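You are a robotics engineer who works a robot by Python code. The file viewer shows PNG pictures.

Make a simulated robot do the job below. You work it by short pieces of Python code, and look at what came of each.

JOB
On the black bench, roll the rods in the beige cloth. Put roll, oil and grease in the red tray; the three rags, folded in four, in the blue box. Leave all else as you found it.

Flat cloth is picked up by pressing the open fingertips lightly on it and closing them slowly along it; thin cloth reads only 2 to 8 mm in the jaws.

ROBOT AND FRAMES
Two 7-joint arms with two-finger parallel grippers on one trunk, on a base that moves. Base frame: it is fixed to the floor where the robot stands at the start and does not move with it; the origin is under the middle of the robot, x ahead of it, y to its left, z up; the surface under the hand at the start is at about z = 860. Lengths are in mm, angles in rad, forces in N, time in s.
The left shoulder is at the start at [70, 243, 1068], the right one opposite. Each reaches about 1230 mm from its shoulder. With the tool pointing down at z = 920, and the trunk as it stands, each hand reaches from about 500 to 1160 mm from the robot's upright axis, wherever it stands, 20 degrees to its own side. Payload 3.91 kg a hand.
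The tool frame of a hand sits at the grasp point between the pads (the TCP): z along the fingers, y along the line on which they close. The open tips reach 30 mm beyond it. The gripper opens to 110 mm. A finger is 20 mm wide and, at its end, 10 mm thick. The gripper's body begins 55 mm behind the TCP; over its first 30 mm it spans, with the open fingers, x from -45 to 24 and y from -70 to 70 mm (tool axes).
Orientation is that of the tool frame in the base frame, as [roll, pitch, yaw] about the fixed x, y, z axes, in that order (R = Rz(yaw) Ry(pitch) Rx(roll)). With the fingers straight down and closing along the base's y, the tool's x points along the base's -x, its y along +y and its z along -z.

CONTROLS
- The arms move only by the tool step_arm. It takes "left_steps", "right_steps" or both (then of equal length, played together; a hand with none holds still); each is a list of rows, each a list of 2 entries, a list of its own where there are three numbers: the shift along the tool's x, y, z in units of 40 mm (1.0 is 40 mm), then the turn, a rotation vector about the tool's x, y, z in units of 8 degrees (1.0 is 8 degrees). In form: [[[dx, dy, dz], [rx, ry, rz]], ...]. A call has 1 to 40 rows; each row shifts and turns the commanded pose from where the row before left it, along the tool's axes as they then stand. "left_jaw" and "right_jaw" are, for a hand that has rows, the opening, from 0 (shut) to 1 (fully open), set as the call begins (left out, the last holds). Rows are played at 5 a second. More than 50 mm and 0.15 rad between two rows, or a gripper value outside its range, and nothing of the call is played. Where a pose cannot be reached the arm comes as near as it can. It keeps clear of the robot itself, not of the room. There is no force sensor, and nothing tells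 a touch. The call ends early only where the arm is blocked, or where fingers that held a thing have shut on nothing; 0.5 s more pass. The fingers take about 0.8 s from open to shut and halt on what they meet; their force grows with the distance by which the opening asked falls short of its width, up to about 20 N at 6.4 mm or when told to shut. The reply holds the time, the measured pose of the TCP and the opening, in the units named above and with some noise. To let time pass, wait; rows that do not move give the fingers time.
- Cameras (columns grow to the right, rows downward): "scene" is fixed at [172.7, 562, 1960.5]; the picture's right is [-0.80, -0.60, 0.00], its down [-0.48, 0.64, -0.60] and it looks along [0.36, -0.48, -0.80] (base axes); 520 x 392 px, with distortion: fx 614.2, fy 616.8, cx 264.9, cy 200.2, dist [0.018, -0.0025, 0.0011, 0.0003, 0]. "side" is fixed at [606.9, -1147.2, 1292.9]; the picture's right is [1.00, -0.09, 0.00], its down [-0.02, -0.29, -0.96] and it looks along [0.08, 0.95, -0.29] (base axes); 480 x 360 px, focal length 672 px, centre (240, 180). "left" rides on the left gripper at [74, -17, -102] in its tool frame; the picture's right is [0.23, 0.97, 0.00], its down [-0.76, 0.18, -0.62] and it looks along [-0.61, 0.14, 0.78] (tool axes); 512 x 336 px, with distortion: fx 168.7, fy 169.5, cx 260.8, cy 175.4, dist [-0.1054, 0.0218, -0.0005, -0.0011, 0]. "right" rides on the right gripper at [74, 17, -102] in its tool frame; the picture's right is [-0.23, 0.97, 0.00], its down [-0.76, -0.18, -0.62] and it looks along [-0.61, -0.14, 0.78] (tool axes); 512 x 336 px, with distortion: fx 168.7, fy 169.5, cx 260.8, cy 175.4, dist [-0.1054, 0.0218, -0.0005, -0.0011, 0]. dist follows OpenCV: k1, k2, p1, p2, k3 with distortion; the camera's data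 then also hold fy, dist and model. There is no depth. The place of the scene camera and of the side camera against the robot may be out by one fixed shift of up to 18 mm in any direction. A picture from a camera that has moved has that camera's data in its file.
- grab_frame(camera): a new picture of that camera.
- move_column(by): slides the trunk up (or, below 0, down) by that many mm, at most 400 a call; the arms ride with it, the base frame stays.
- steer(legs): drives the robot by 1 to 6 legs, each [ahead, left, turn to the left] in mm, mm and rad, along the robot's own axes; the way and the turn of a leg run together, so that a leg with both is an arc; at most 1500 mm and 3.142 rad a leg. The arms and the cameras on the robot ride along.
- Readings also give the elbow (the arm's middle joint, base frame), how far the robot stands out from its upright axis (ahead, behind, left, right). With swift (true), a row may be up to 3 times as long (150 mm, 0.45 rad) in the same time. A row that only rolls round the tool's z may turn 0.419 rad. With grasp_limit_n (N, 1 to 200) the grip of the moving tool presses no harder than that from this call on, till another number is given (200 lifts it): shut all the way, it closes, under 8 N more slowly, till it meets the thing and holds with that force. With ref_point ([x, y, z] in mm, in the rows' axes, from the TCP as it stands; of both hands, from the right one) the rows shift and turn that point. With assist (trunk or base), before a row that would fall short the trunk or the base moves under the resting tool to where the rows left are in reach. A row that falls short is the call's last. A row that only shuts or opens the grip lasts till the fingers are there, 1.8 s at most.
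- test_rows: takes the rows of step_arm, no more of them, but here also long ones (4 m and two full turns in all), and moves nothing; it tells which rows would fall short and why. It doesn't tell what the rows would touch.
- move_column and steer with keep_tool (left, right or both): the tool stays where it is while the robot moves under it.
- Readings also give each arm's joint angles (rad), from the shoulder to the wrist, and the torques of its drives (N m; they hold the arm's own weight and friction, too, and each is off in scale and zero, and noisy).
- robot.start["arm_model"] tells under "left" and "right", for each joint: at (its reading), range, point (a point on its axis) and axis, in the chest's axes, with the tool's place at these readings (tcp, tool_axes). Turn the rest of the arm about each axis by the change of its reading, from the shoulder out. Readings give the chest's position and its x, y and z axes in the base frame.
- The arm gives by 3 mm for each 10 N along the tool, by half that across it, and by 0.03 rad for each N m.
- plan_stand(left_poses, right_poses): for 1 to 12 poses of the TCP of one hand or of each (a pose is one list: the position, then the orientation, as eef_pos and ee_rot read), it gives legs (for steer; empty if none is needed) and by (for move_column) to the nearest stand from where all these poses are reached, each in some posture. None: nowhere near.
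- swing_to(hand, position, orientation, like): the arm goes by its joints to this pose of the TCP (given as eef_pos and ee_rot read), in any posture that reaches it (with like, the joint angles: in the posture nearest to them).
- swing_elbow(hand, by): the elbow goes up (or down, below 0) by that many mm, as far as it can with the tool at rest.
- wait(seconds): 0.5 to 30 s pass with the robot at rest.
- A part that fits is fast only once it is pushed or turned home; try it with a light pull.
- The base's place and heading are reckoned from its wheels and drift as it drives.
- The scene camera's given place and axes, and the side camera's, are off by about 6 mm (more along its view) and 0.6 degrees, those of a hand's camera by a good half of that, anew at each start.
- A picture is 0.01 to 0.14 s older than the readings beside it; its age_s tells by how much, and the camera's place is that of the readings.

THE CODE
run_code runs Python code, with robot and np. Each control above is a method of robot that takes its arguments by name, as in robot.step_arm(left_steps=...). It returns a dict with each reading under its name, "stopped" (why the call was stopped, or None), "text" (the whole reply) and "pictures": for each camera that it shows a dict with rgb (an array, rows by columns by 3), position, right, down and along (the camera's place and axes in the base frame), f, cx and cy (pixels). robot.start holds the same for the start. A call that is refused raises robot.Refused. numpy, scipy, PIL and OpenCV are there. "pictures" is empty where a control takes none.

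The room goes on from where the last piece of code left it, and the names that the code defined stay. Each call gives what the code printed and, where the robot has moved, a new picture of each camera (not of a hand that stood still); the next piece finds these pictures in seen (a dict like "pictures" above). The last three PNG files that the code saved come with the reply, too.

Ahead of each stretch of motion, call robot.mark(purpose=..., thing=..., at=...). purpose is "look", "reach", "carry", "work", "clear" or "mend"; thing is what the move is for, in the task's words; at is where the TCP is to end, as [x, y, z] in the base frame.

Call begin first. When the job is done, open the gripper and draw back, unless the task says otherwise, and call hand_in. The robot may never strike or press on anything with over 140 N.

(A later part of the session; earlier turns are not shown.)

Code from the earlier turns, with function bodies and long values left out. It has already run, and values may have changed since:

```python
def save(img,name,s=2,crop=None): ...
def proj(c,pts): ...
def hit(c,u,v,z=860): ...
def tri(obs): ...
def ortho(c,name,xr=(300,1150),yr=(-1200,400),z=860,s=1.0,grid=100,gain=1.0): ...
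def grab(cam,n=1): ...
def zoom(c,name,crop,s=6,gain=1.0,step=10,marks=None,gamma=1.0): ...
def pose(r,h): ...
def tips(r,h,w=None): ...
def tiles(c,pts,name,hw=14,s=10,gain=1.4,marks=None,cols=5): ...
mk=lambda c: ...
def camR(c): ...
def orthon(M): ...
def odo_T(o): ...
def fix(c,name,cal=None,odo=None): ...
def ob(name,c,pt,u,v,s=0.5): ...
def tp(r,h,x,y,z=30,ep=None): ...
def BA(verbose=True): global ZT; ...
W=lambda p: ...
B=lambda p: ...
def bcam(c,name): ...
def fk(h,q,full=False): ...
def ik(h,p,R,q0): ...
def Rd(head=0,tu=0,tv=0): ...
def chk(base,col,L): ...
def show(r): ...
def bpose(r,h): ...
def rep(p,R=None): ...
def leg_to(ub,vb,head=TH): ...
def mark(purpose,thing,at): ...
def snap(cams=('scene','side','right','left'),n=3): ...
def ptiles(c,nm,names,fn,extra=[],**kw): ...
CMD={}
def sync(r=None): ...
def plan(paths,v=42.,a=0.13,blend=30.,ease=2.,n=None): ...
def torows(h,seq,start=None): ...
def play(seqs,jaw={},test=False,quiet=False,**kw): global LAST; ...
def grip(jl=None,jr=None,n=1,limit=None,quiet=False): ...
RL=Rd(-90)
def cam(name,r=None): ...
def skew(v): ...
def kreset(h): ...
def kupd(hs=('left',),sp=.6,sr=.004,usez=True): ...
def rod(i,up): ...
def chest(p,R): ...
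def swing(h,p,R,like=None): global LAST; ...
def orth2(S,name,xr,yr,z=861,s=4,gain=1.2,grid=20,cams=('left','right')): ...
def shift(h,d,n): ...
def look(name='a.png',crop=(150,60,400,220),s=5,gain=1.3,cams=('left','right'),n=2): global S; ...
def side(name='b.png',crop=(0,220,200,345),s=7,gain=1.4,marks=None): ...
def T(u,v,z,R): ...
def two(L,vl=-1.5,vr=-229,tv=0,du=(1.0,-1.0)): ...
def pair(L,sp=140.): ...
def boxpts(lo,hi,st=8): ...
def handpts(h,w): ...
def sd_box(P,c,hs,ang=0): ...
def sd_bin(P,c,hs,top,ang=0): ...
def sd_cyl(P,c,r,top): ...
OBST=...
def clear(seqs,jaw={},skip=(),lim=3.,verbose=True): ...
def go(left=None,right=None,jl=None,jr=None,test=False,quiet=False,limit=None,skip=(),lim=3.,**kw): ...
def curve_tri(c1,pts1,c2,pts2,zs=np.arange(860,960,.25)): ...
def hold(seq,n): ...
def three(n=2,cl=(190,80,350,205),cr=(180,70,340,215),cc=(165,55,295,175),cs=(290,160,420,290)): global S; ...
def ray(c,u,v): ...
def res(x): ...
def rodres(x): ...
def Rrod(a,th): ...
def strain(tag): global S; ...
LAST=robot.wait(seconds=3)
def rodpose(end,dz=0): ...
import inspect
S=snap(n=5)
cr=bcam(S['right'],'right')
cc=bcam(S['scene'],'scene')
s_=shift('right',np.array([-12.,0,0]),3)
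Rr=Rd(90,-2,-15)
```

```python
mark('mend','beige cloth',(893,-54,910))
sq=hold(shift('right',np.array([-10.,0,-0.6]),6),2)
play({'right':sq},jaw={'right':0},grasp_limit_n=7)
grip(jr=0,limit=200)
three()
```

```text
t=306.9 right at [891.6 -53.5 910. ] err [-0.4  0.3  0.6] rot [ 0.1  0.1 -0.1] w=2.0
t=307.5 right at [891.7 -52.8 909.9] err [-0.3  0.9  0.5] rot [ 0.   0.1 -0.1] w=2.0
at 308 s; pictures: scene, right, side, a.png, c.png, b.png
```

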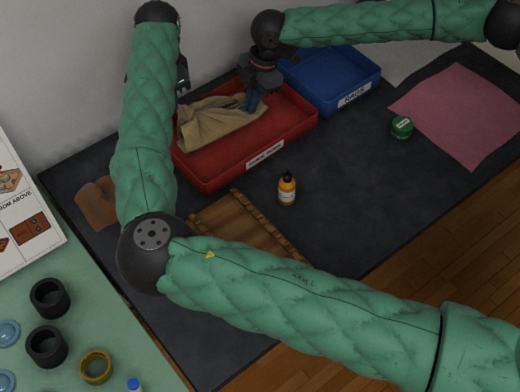

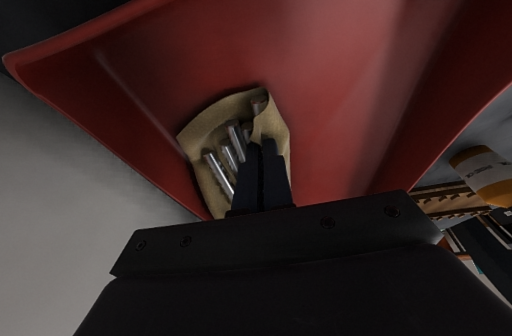

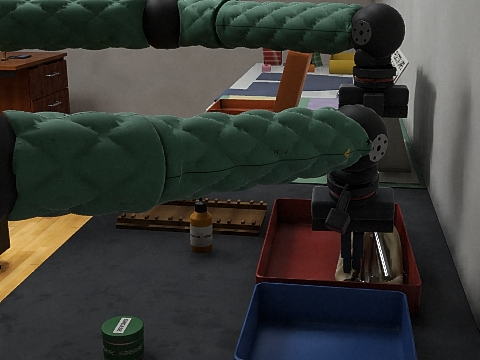

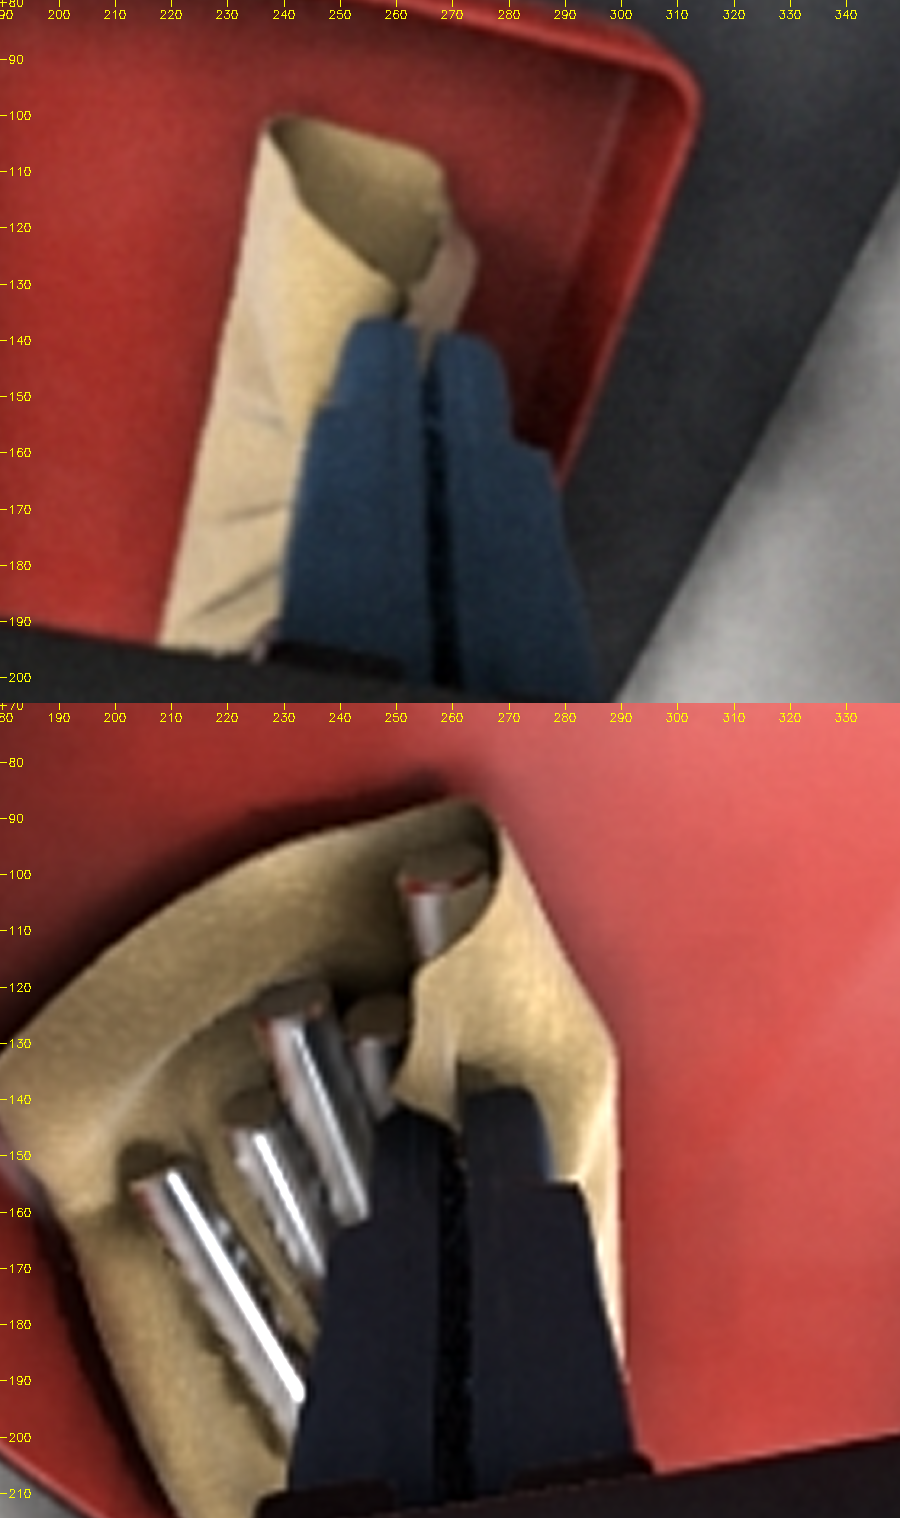

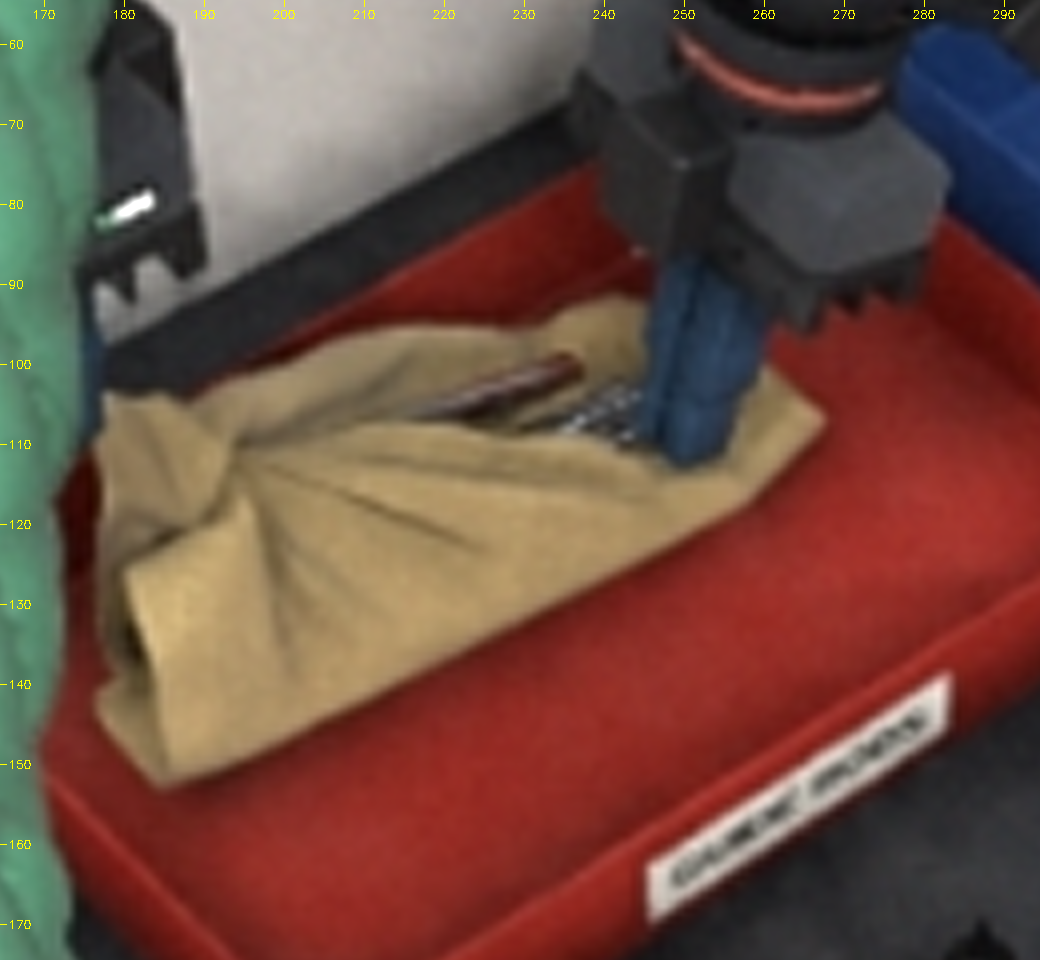

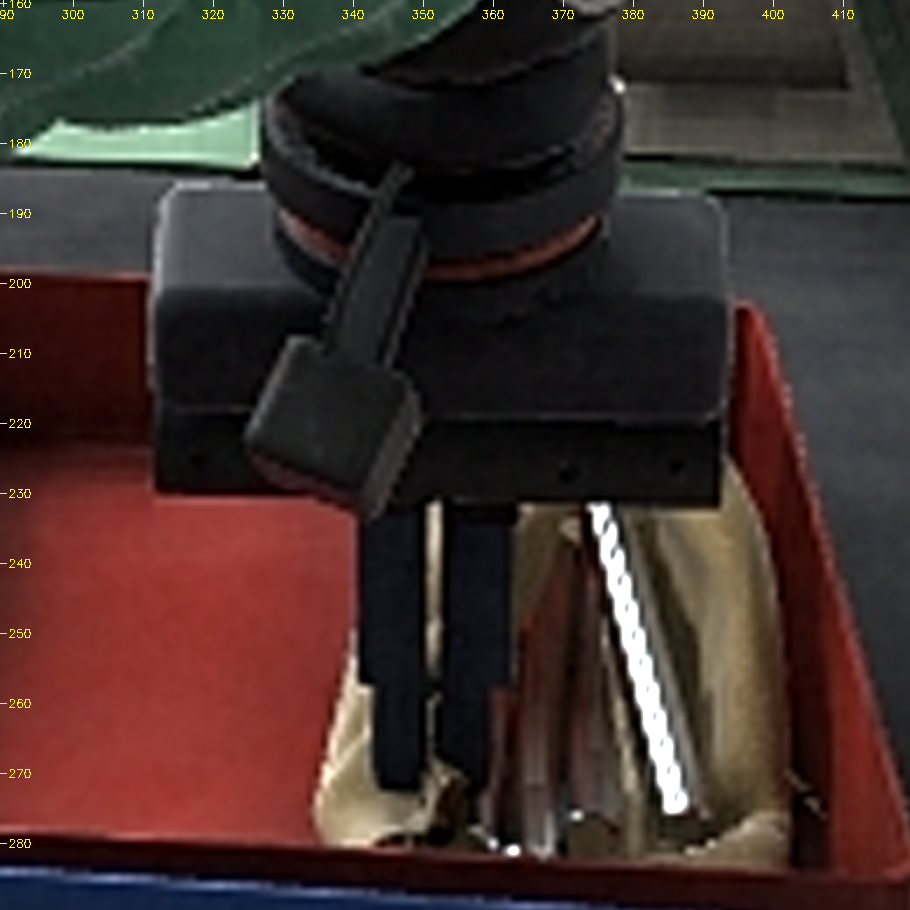

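```python
mark('mend','beige cloth',(783,-54,901))
Rr=Rd(90,0,-15)
Lp=[T(908,146,992,RL),T(897,145,991,RL),T(886,143,989,RL),T(858,141,986,RL),T(830,140,984,RL)]
Rp=[T(882,-46,892,Rr),T(862,-46,891,Rr),T(840,-46,876,Rr),T(811,-46,872,Rr),T(783,-46,872,Rr)]
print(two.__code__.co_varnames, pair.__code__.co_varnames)
go(left=Lp,right=Rp,v=9,test=True)
```

```text
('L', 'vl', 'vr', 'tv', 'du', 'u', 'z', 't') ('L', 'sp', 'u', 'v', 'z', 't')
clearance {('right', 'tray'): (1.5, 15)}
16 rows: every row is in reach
at 308 s; pictures: scene, side
```

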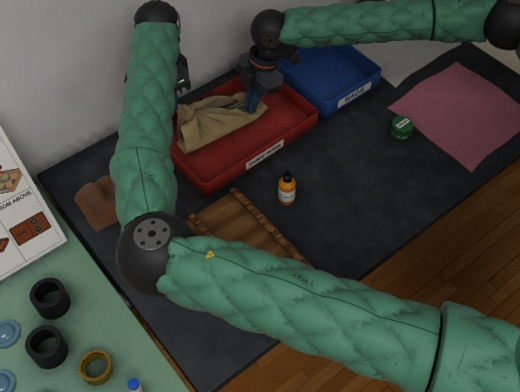

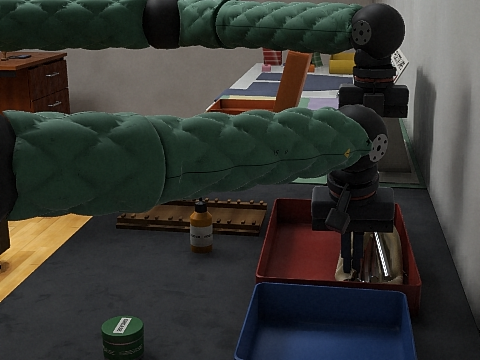

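```python
Rp[-1]=T(787,-46,872,Rr); Lp[-1]=T(833,140,984,RL)
go(left=Lp,right=Rp,v=9)
three(cl=(190,70,350,205),cr=(150,60,310,215),cc=(150,60,295,190),cs=(250,170,420,295))
```

```text
clearance {('right', 'tray'): (5.5, 14)}
t=311.2 left at [ 832.3  140.4 1013.9] err [-0.7  0.4 -0.1] rot [-0.  0.  0.] w=1.2
t=311.2 right at [786.4 -53.2 901.1] err [-0.6  0.6  0.1] rot [ 0.2 -0.3 -0.2] w=2.0
at 311 s; pictures: scene, right, left, side, a.png, c.png, b.png
```

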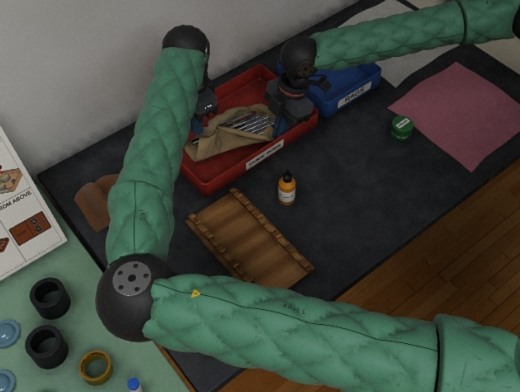

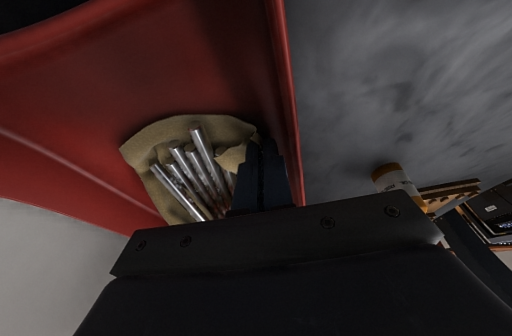

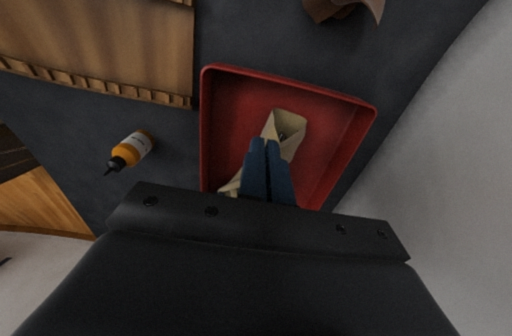

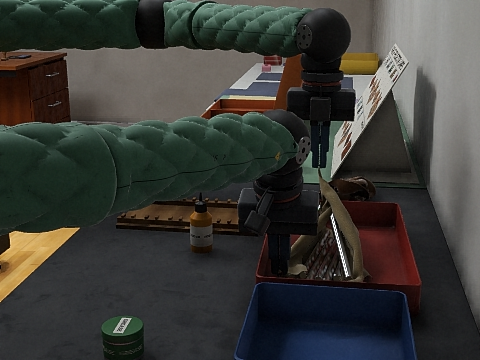

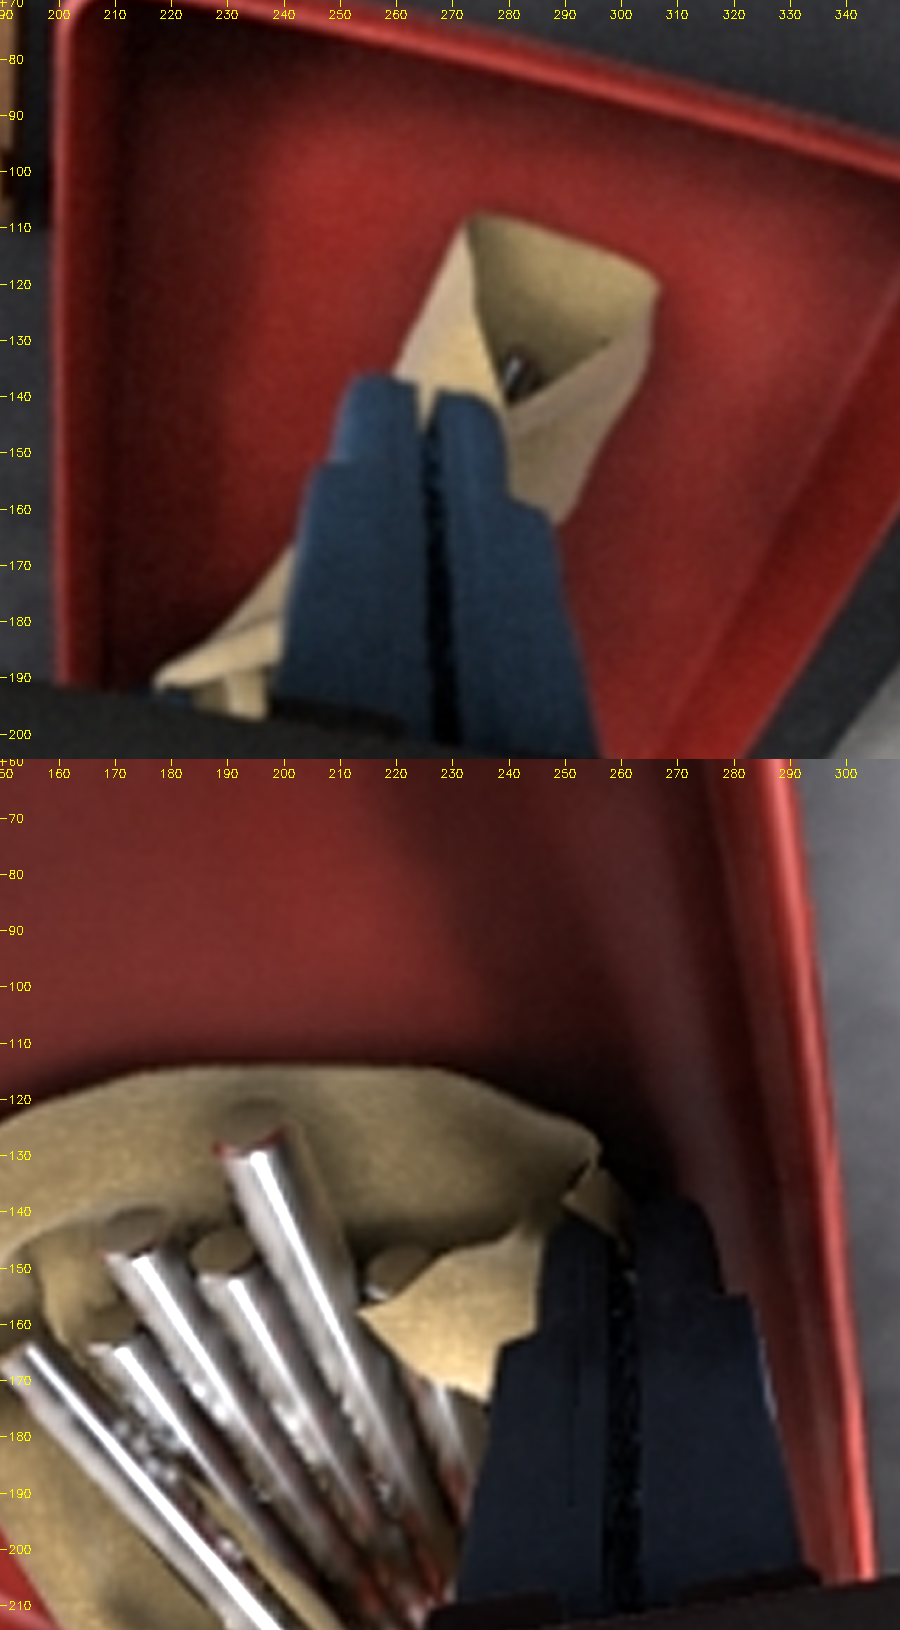

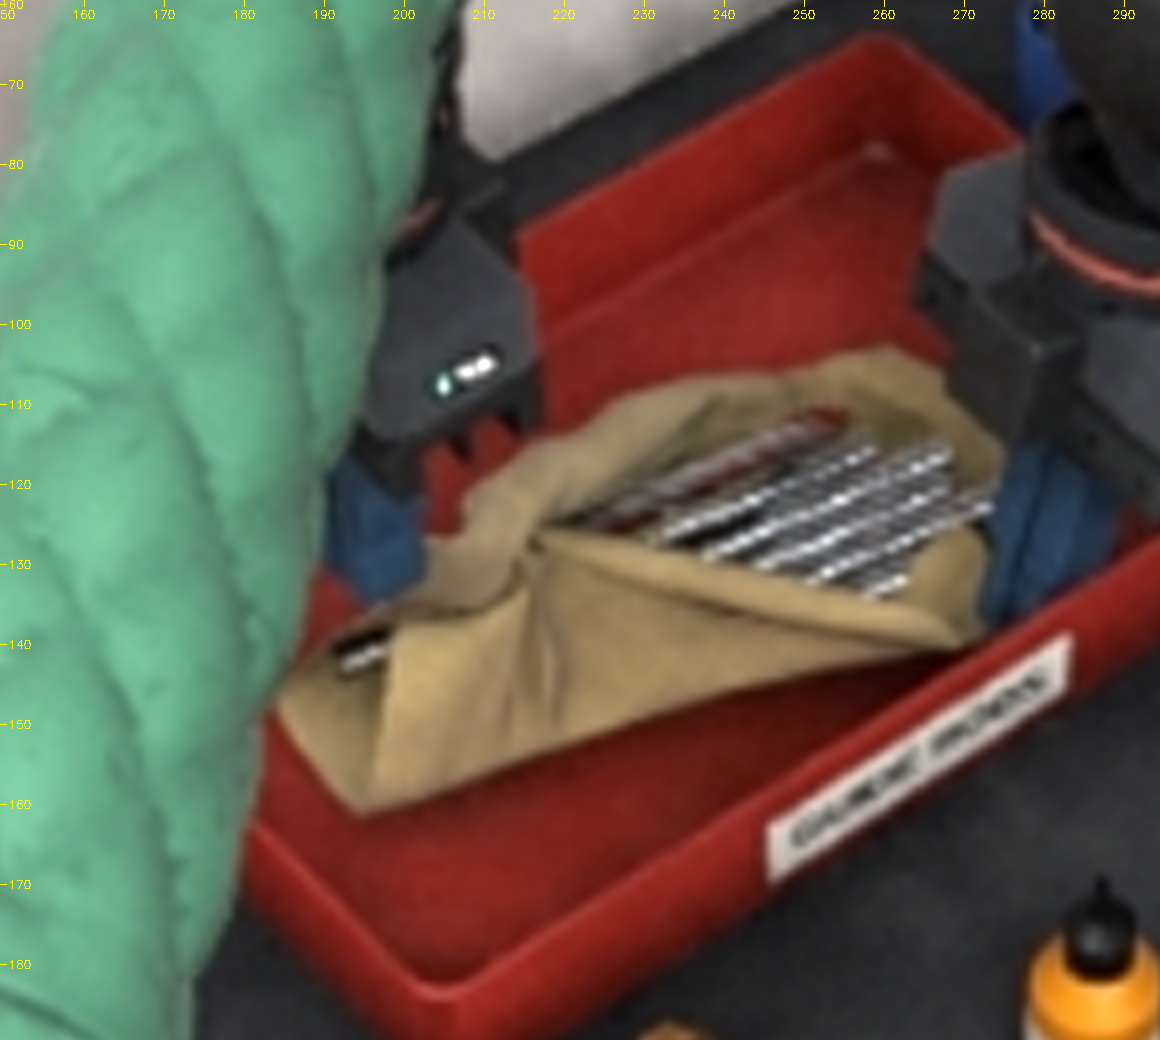

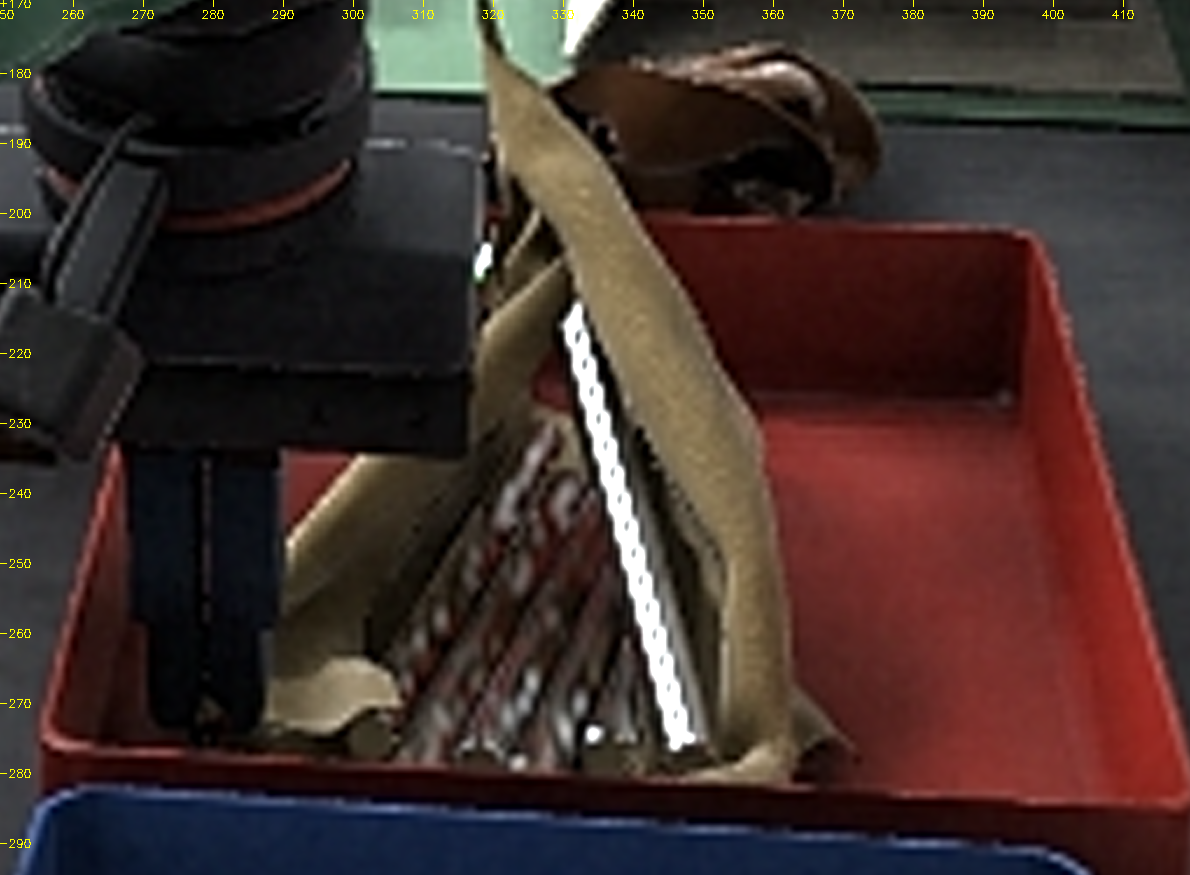

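```python
S=snap(n=5)
cr=bcam(S['right'],'right'); cl=bcam(S['left'],'left'); cs=bcam(S['side'],'side'); cc=bcam(S['scene'],'scene')
zoom(cr,'a.png',(110,100,290,230),s=7,gain=1.6,gamma=0.8)
ortho(cr,'b.png',xr=(760,980),yr=(-140,120),z=872,s=4.5,grid=20,gain=1.5)
ortho(cc,'c.png',xr=(760,980),yr=(-140,200),z=874,s=3.5,grid=20,gain=1.3)
print('knot',tri([(cc,216,126),(cs,330,203)]))
```

```text
knot (array([853.7,  78.9, 938.8]), [1.0943340503663657, 1.094334050366612])
at 311 s; pictures: a.png, b.png, c.png
```

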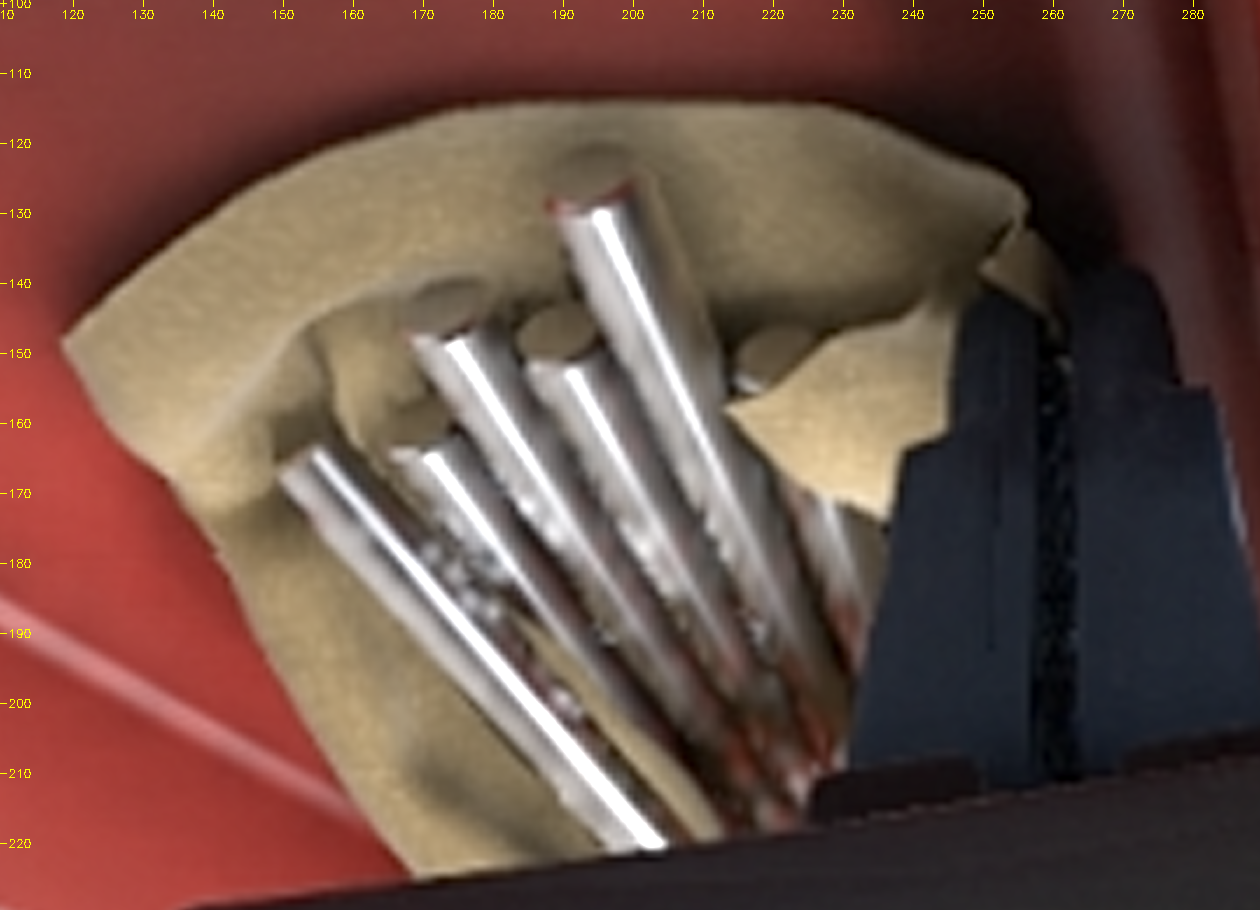

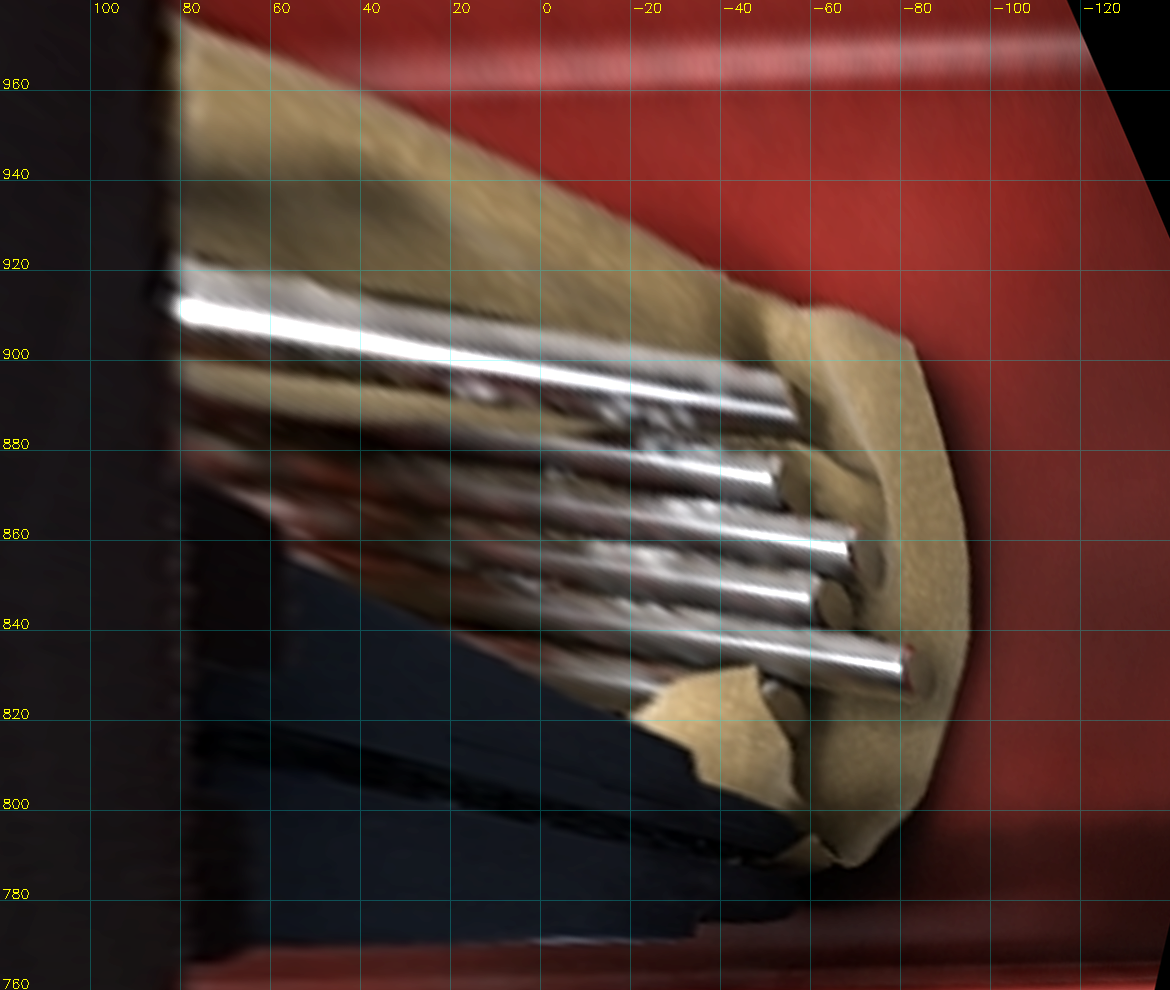

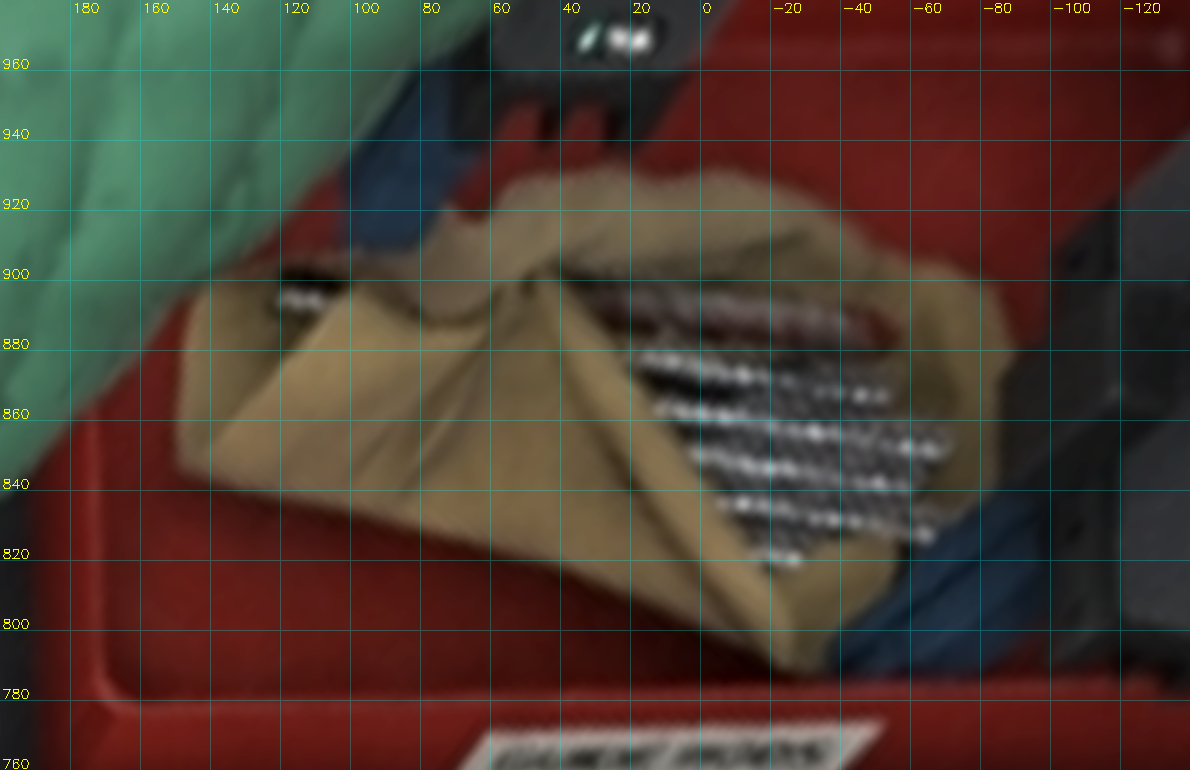

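```python
mark('work','beige cloth',(835,-54,930))
Lp=[T(845,141,985,RL),T(862,143,987,RL),T(885,145,988,RL)]
Rp=[T(797,-47,890,Rd(90,-10,-15)),T(817,-48,901,Rd(90,-22,-15)),T(848,-49,904,Rd(90,-32,-15))]
go(left=Lp,right=Rp,v=10)
three(cl=(190,70,350,205),cr=(150,60,310,215),cc=(150,60,295,190),cs=(250,170,420,295))
```

```text
clearance {('right', 'tray'): (5.7, 0)}
t=313.6 left at [ 884.8  145.1 1018. ] err [-0.2  0.1 -0. ] rot [-0.   0.1  0. ] w=1.2
t=313.6 right at [832.  -56.4 928.9] err [-0.6  0.4  0.3] rot [0.3 0.1 0. ] w=2.0
at 314 s; pictures: scene, right, left, side, a.png, c.png, b.png
```

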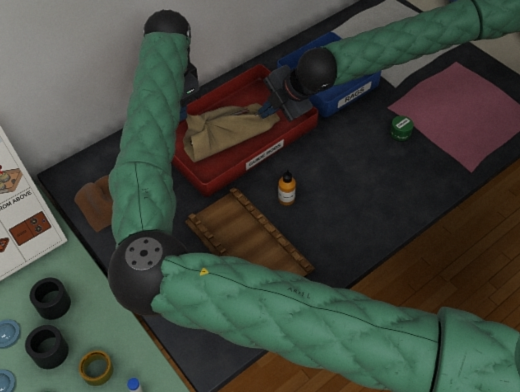

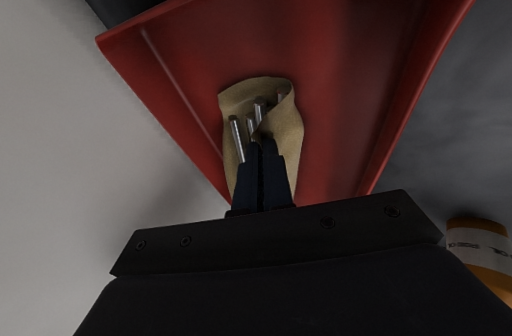

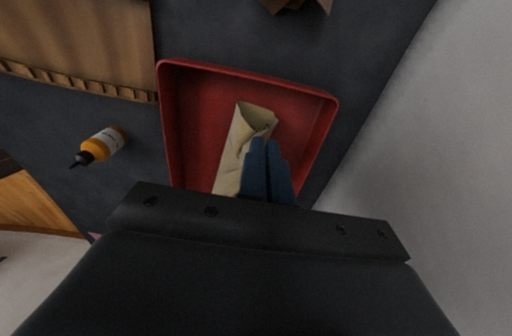

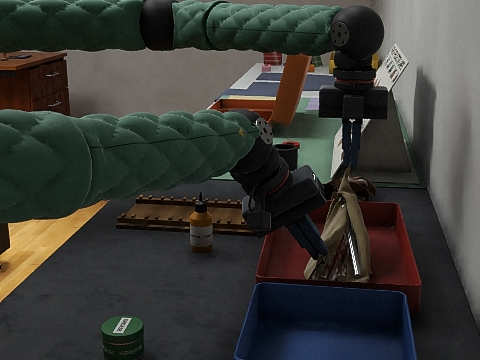

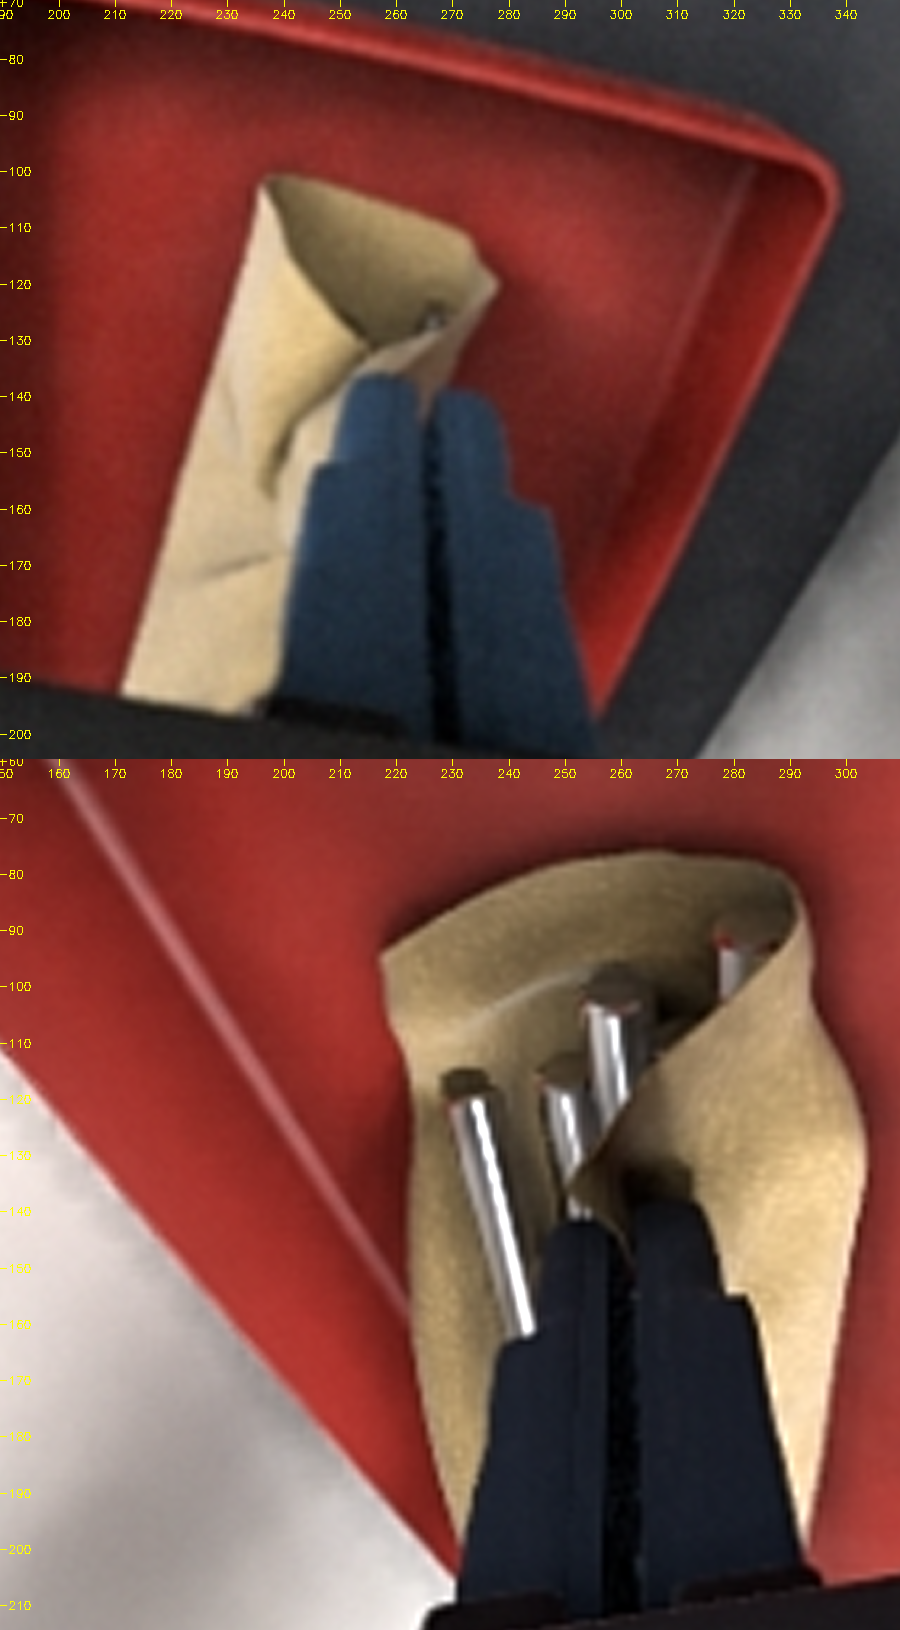

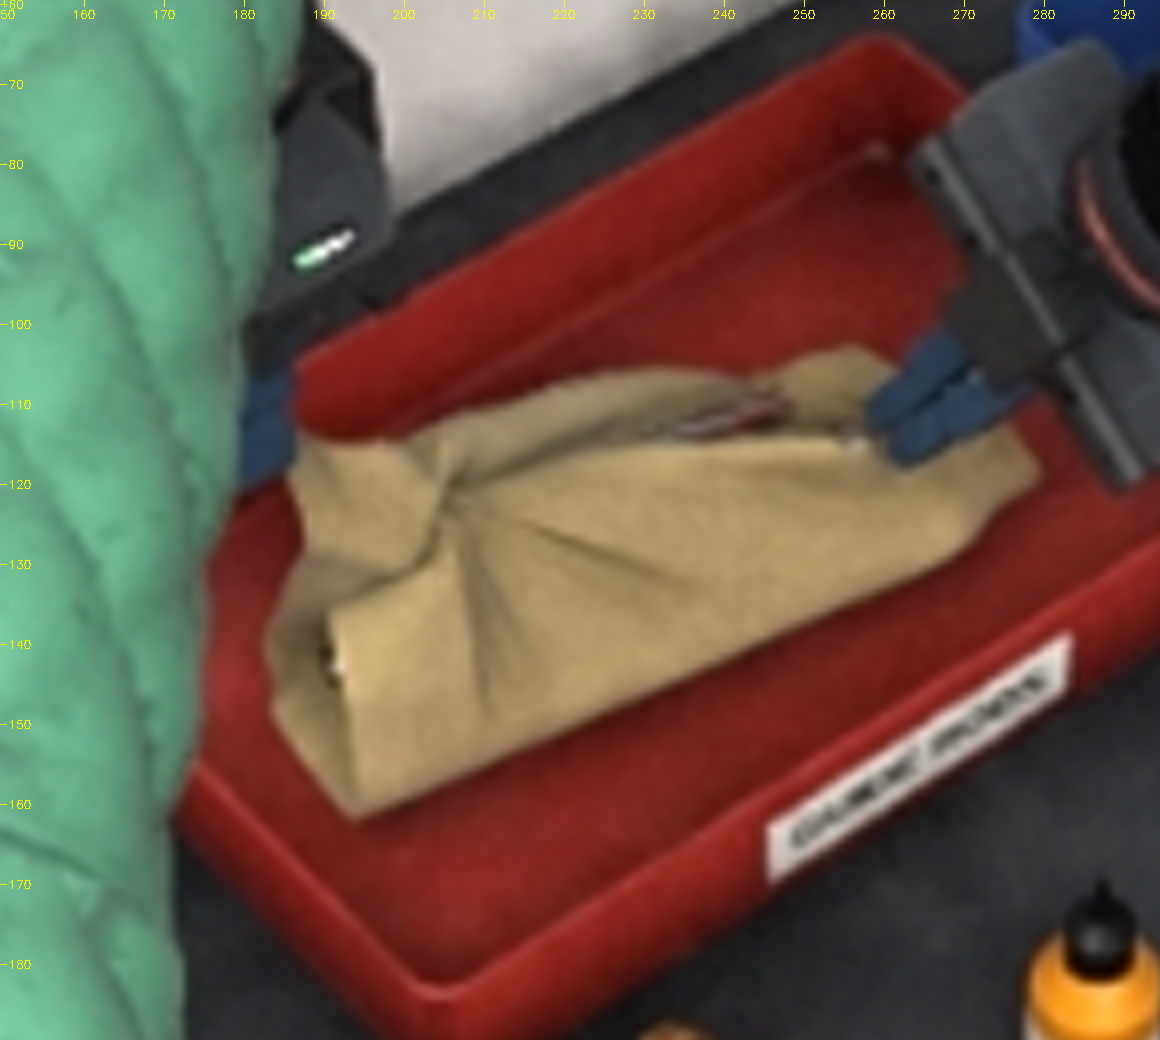

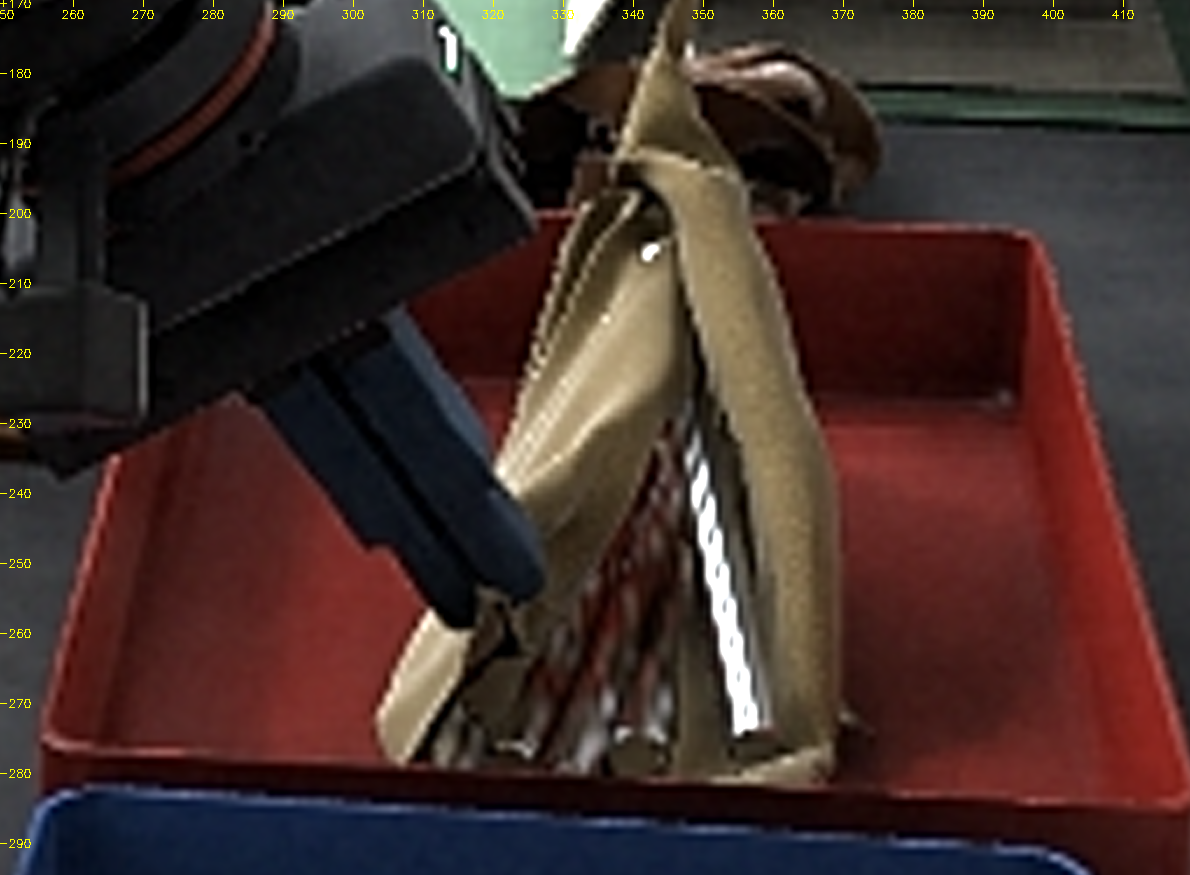

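```python
mark('work','beige cloth',(912,-56,942))
Lp=[T(893,145,988,RL),T(915,146,987,RL),T(936,146,984,RL)]
Rp=[T(860,-49,922,Rd(90,-36,-15)),T(895,-49,924,Rd(90,-40,-15)),T(930,-49,920,Rd(90,-42,-15))]
go(left=Lp,right=Rp,v=10)
three(cl=(190,70,350,205),cr=(190,60,350,215),cc=(150,60,295,190),cs=(290,170,420,295))
```

```text
clearance {}
t=316.0 left at [ 936.1  146.7 1013.4] err [ 0.1  0.7 -0.6] rot [-0.   0.2  0. ] w=1.2
t=316.0 right at [910.1 -56.9 942.2] err [-0.5 -0.1  0.7] rot [ 0.1  0.1 -0.2] w=2.0
at 316 s; pictures: scene, right, left, side, a.png, c.png, b.png
```

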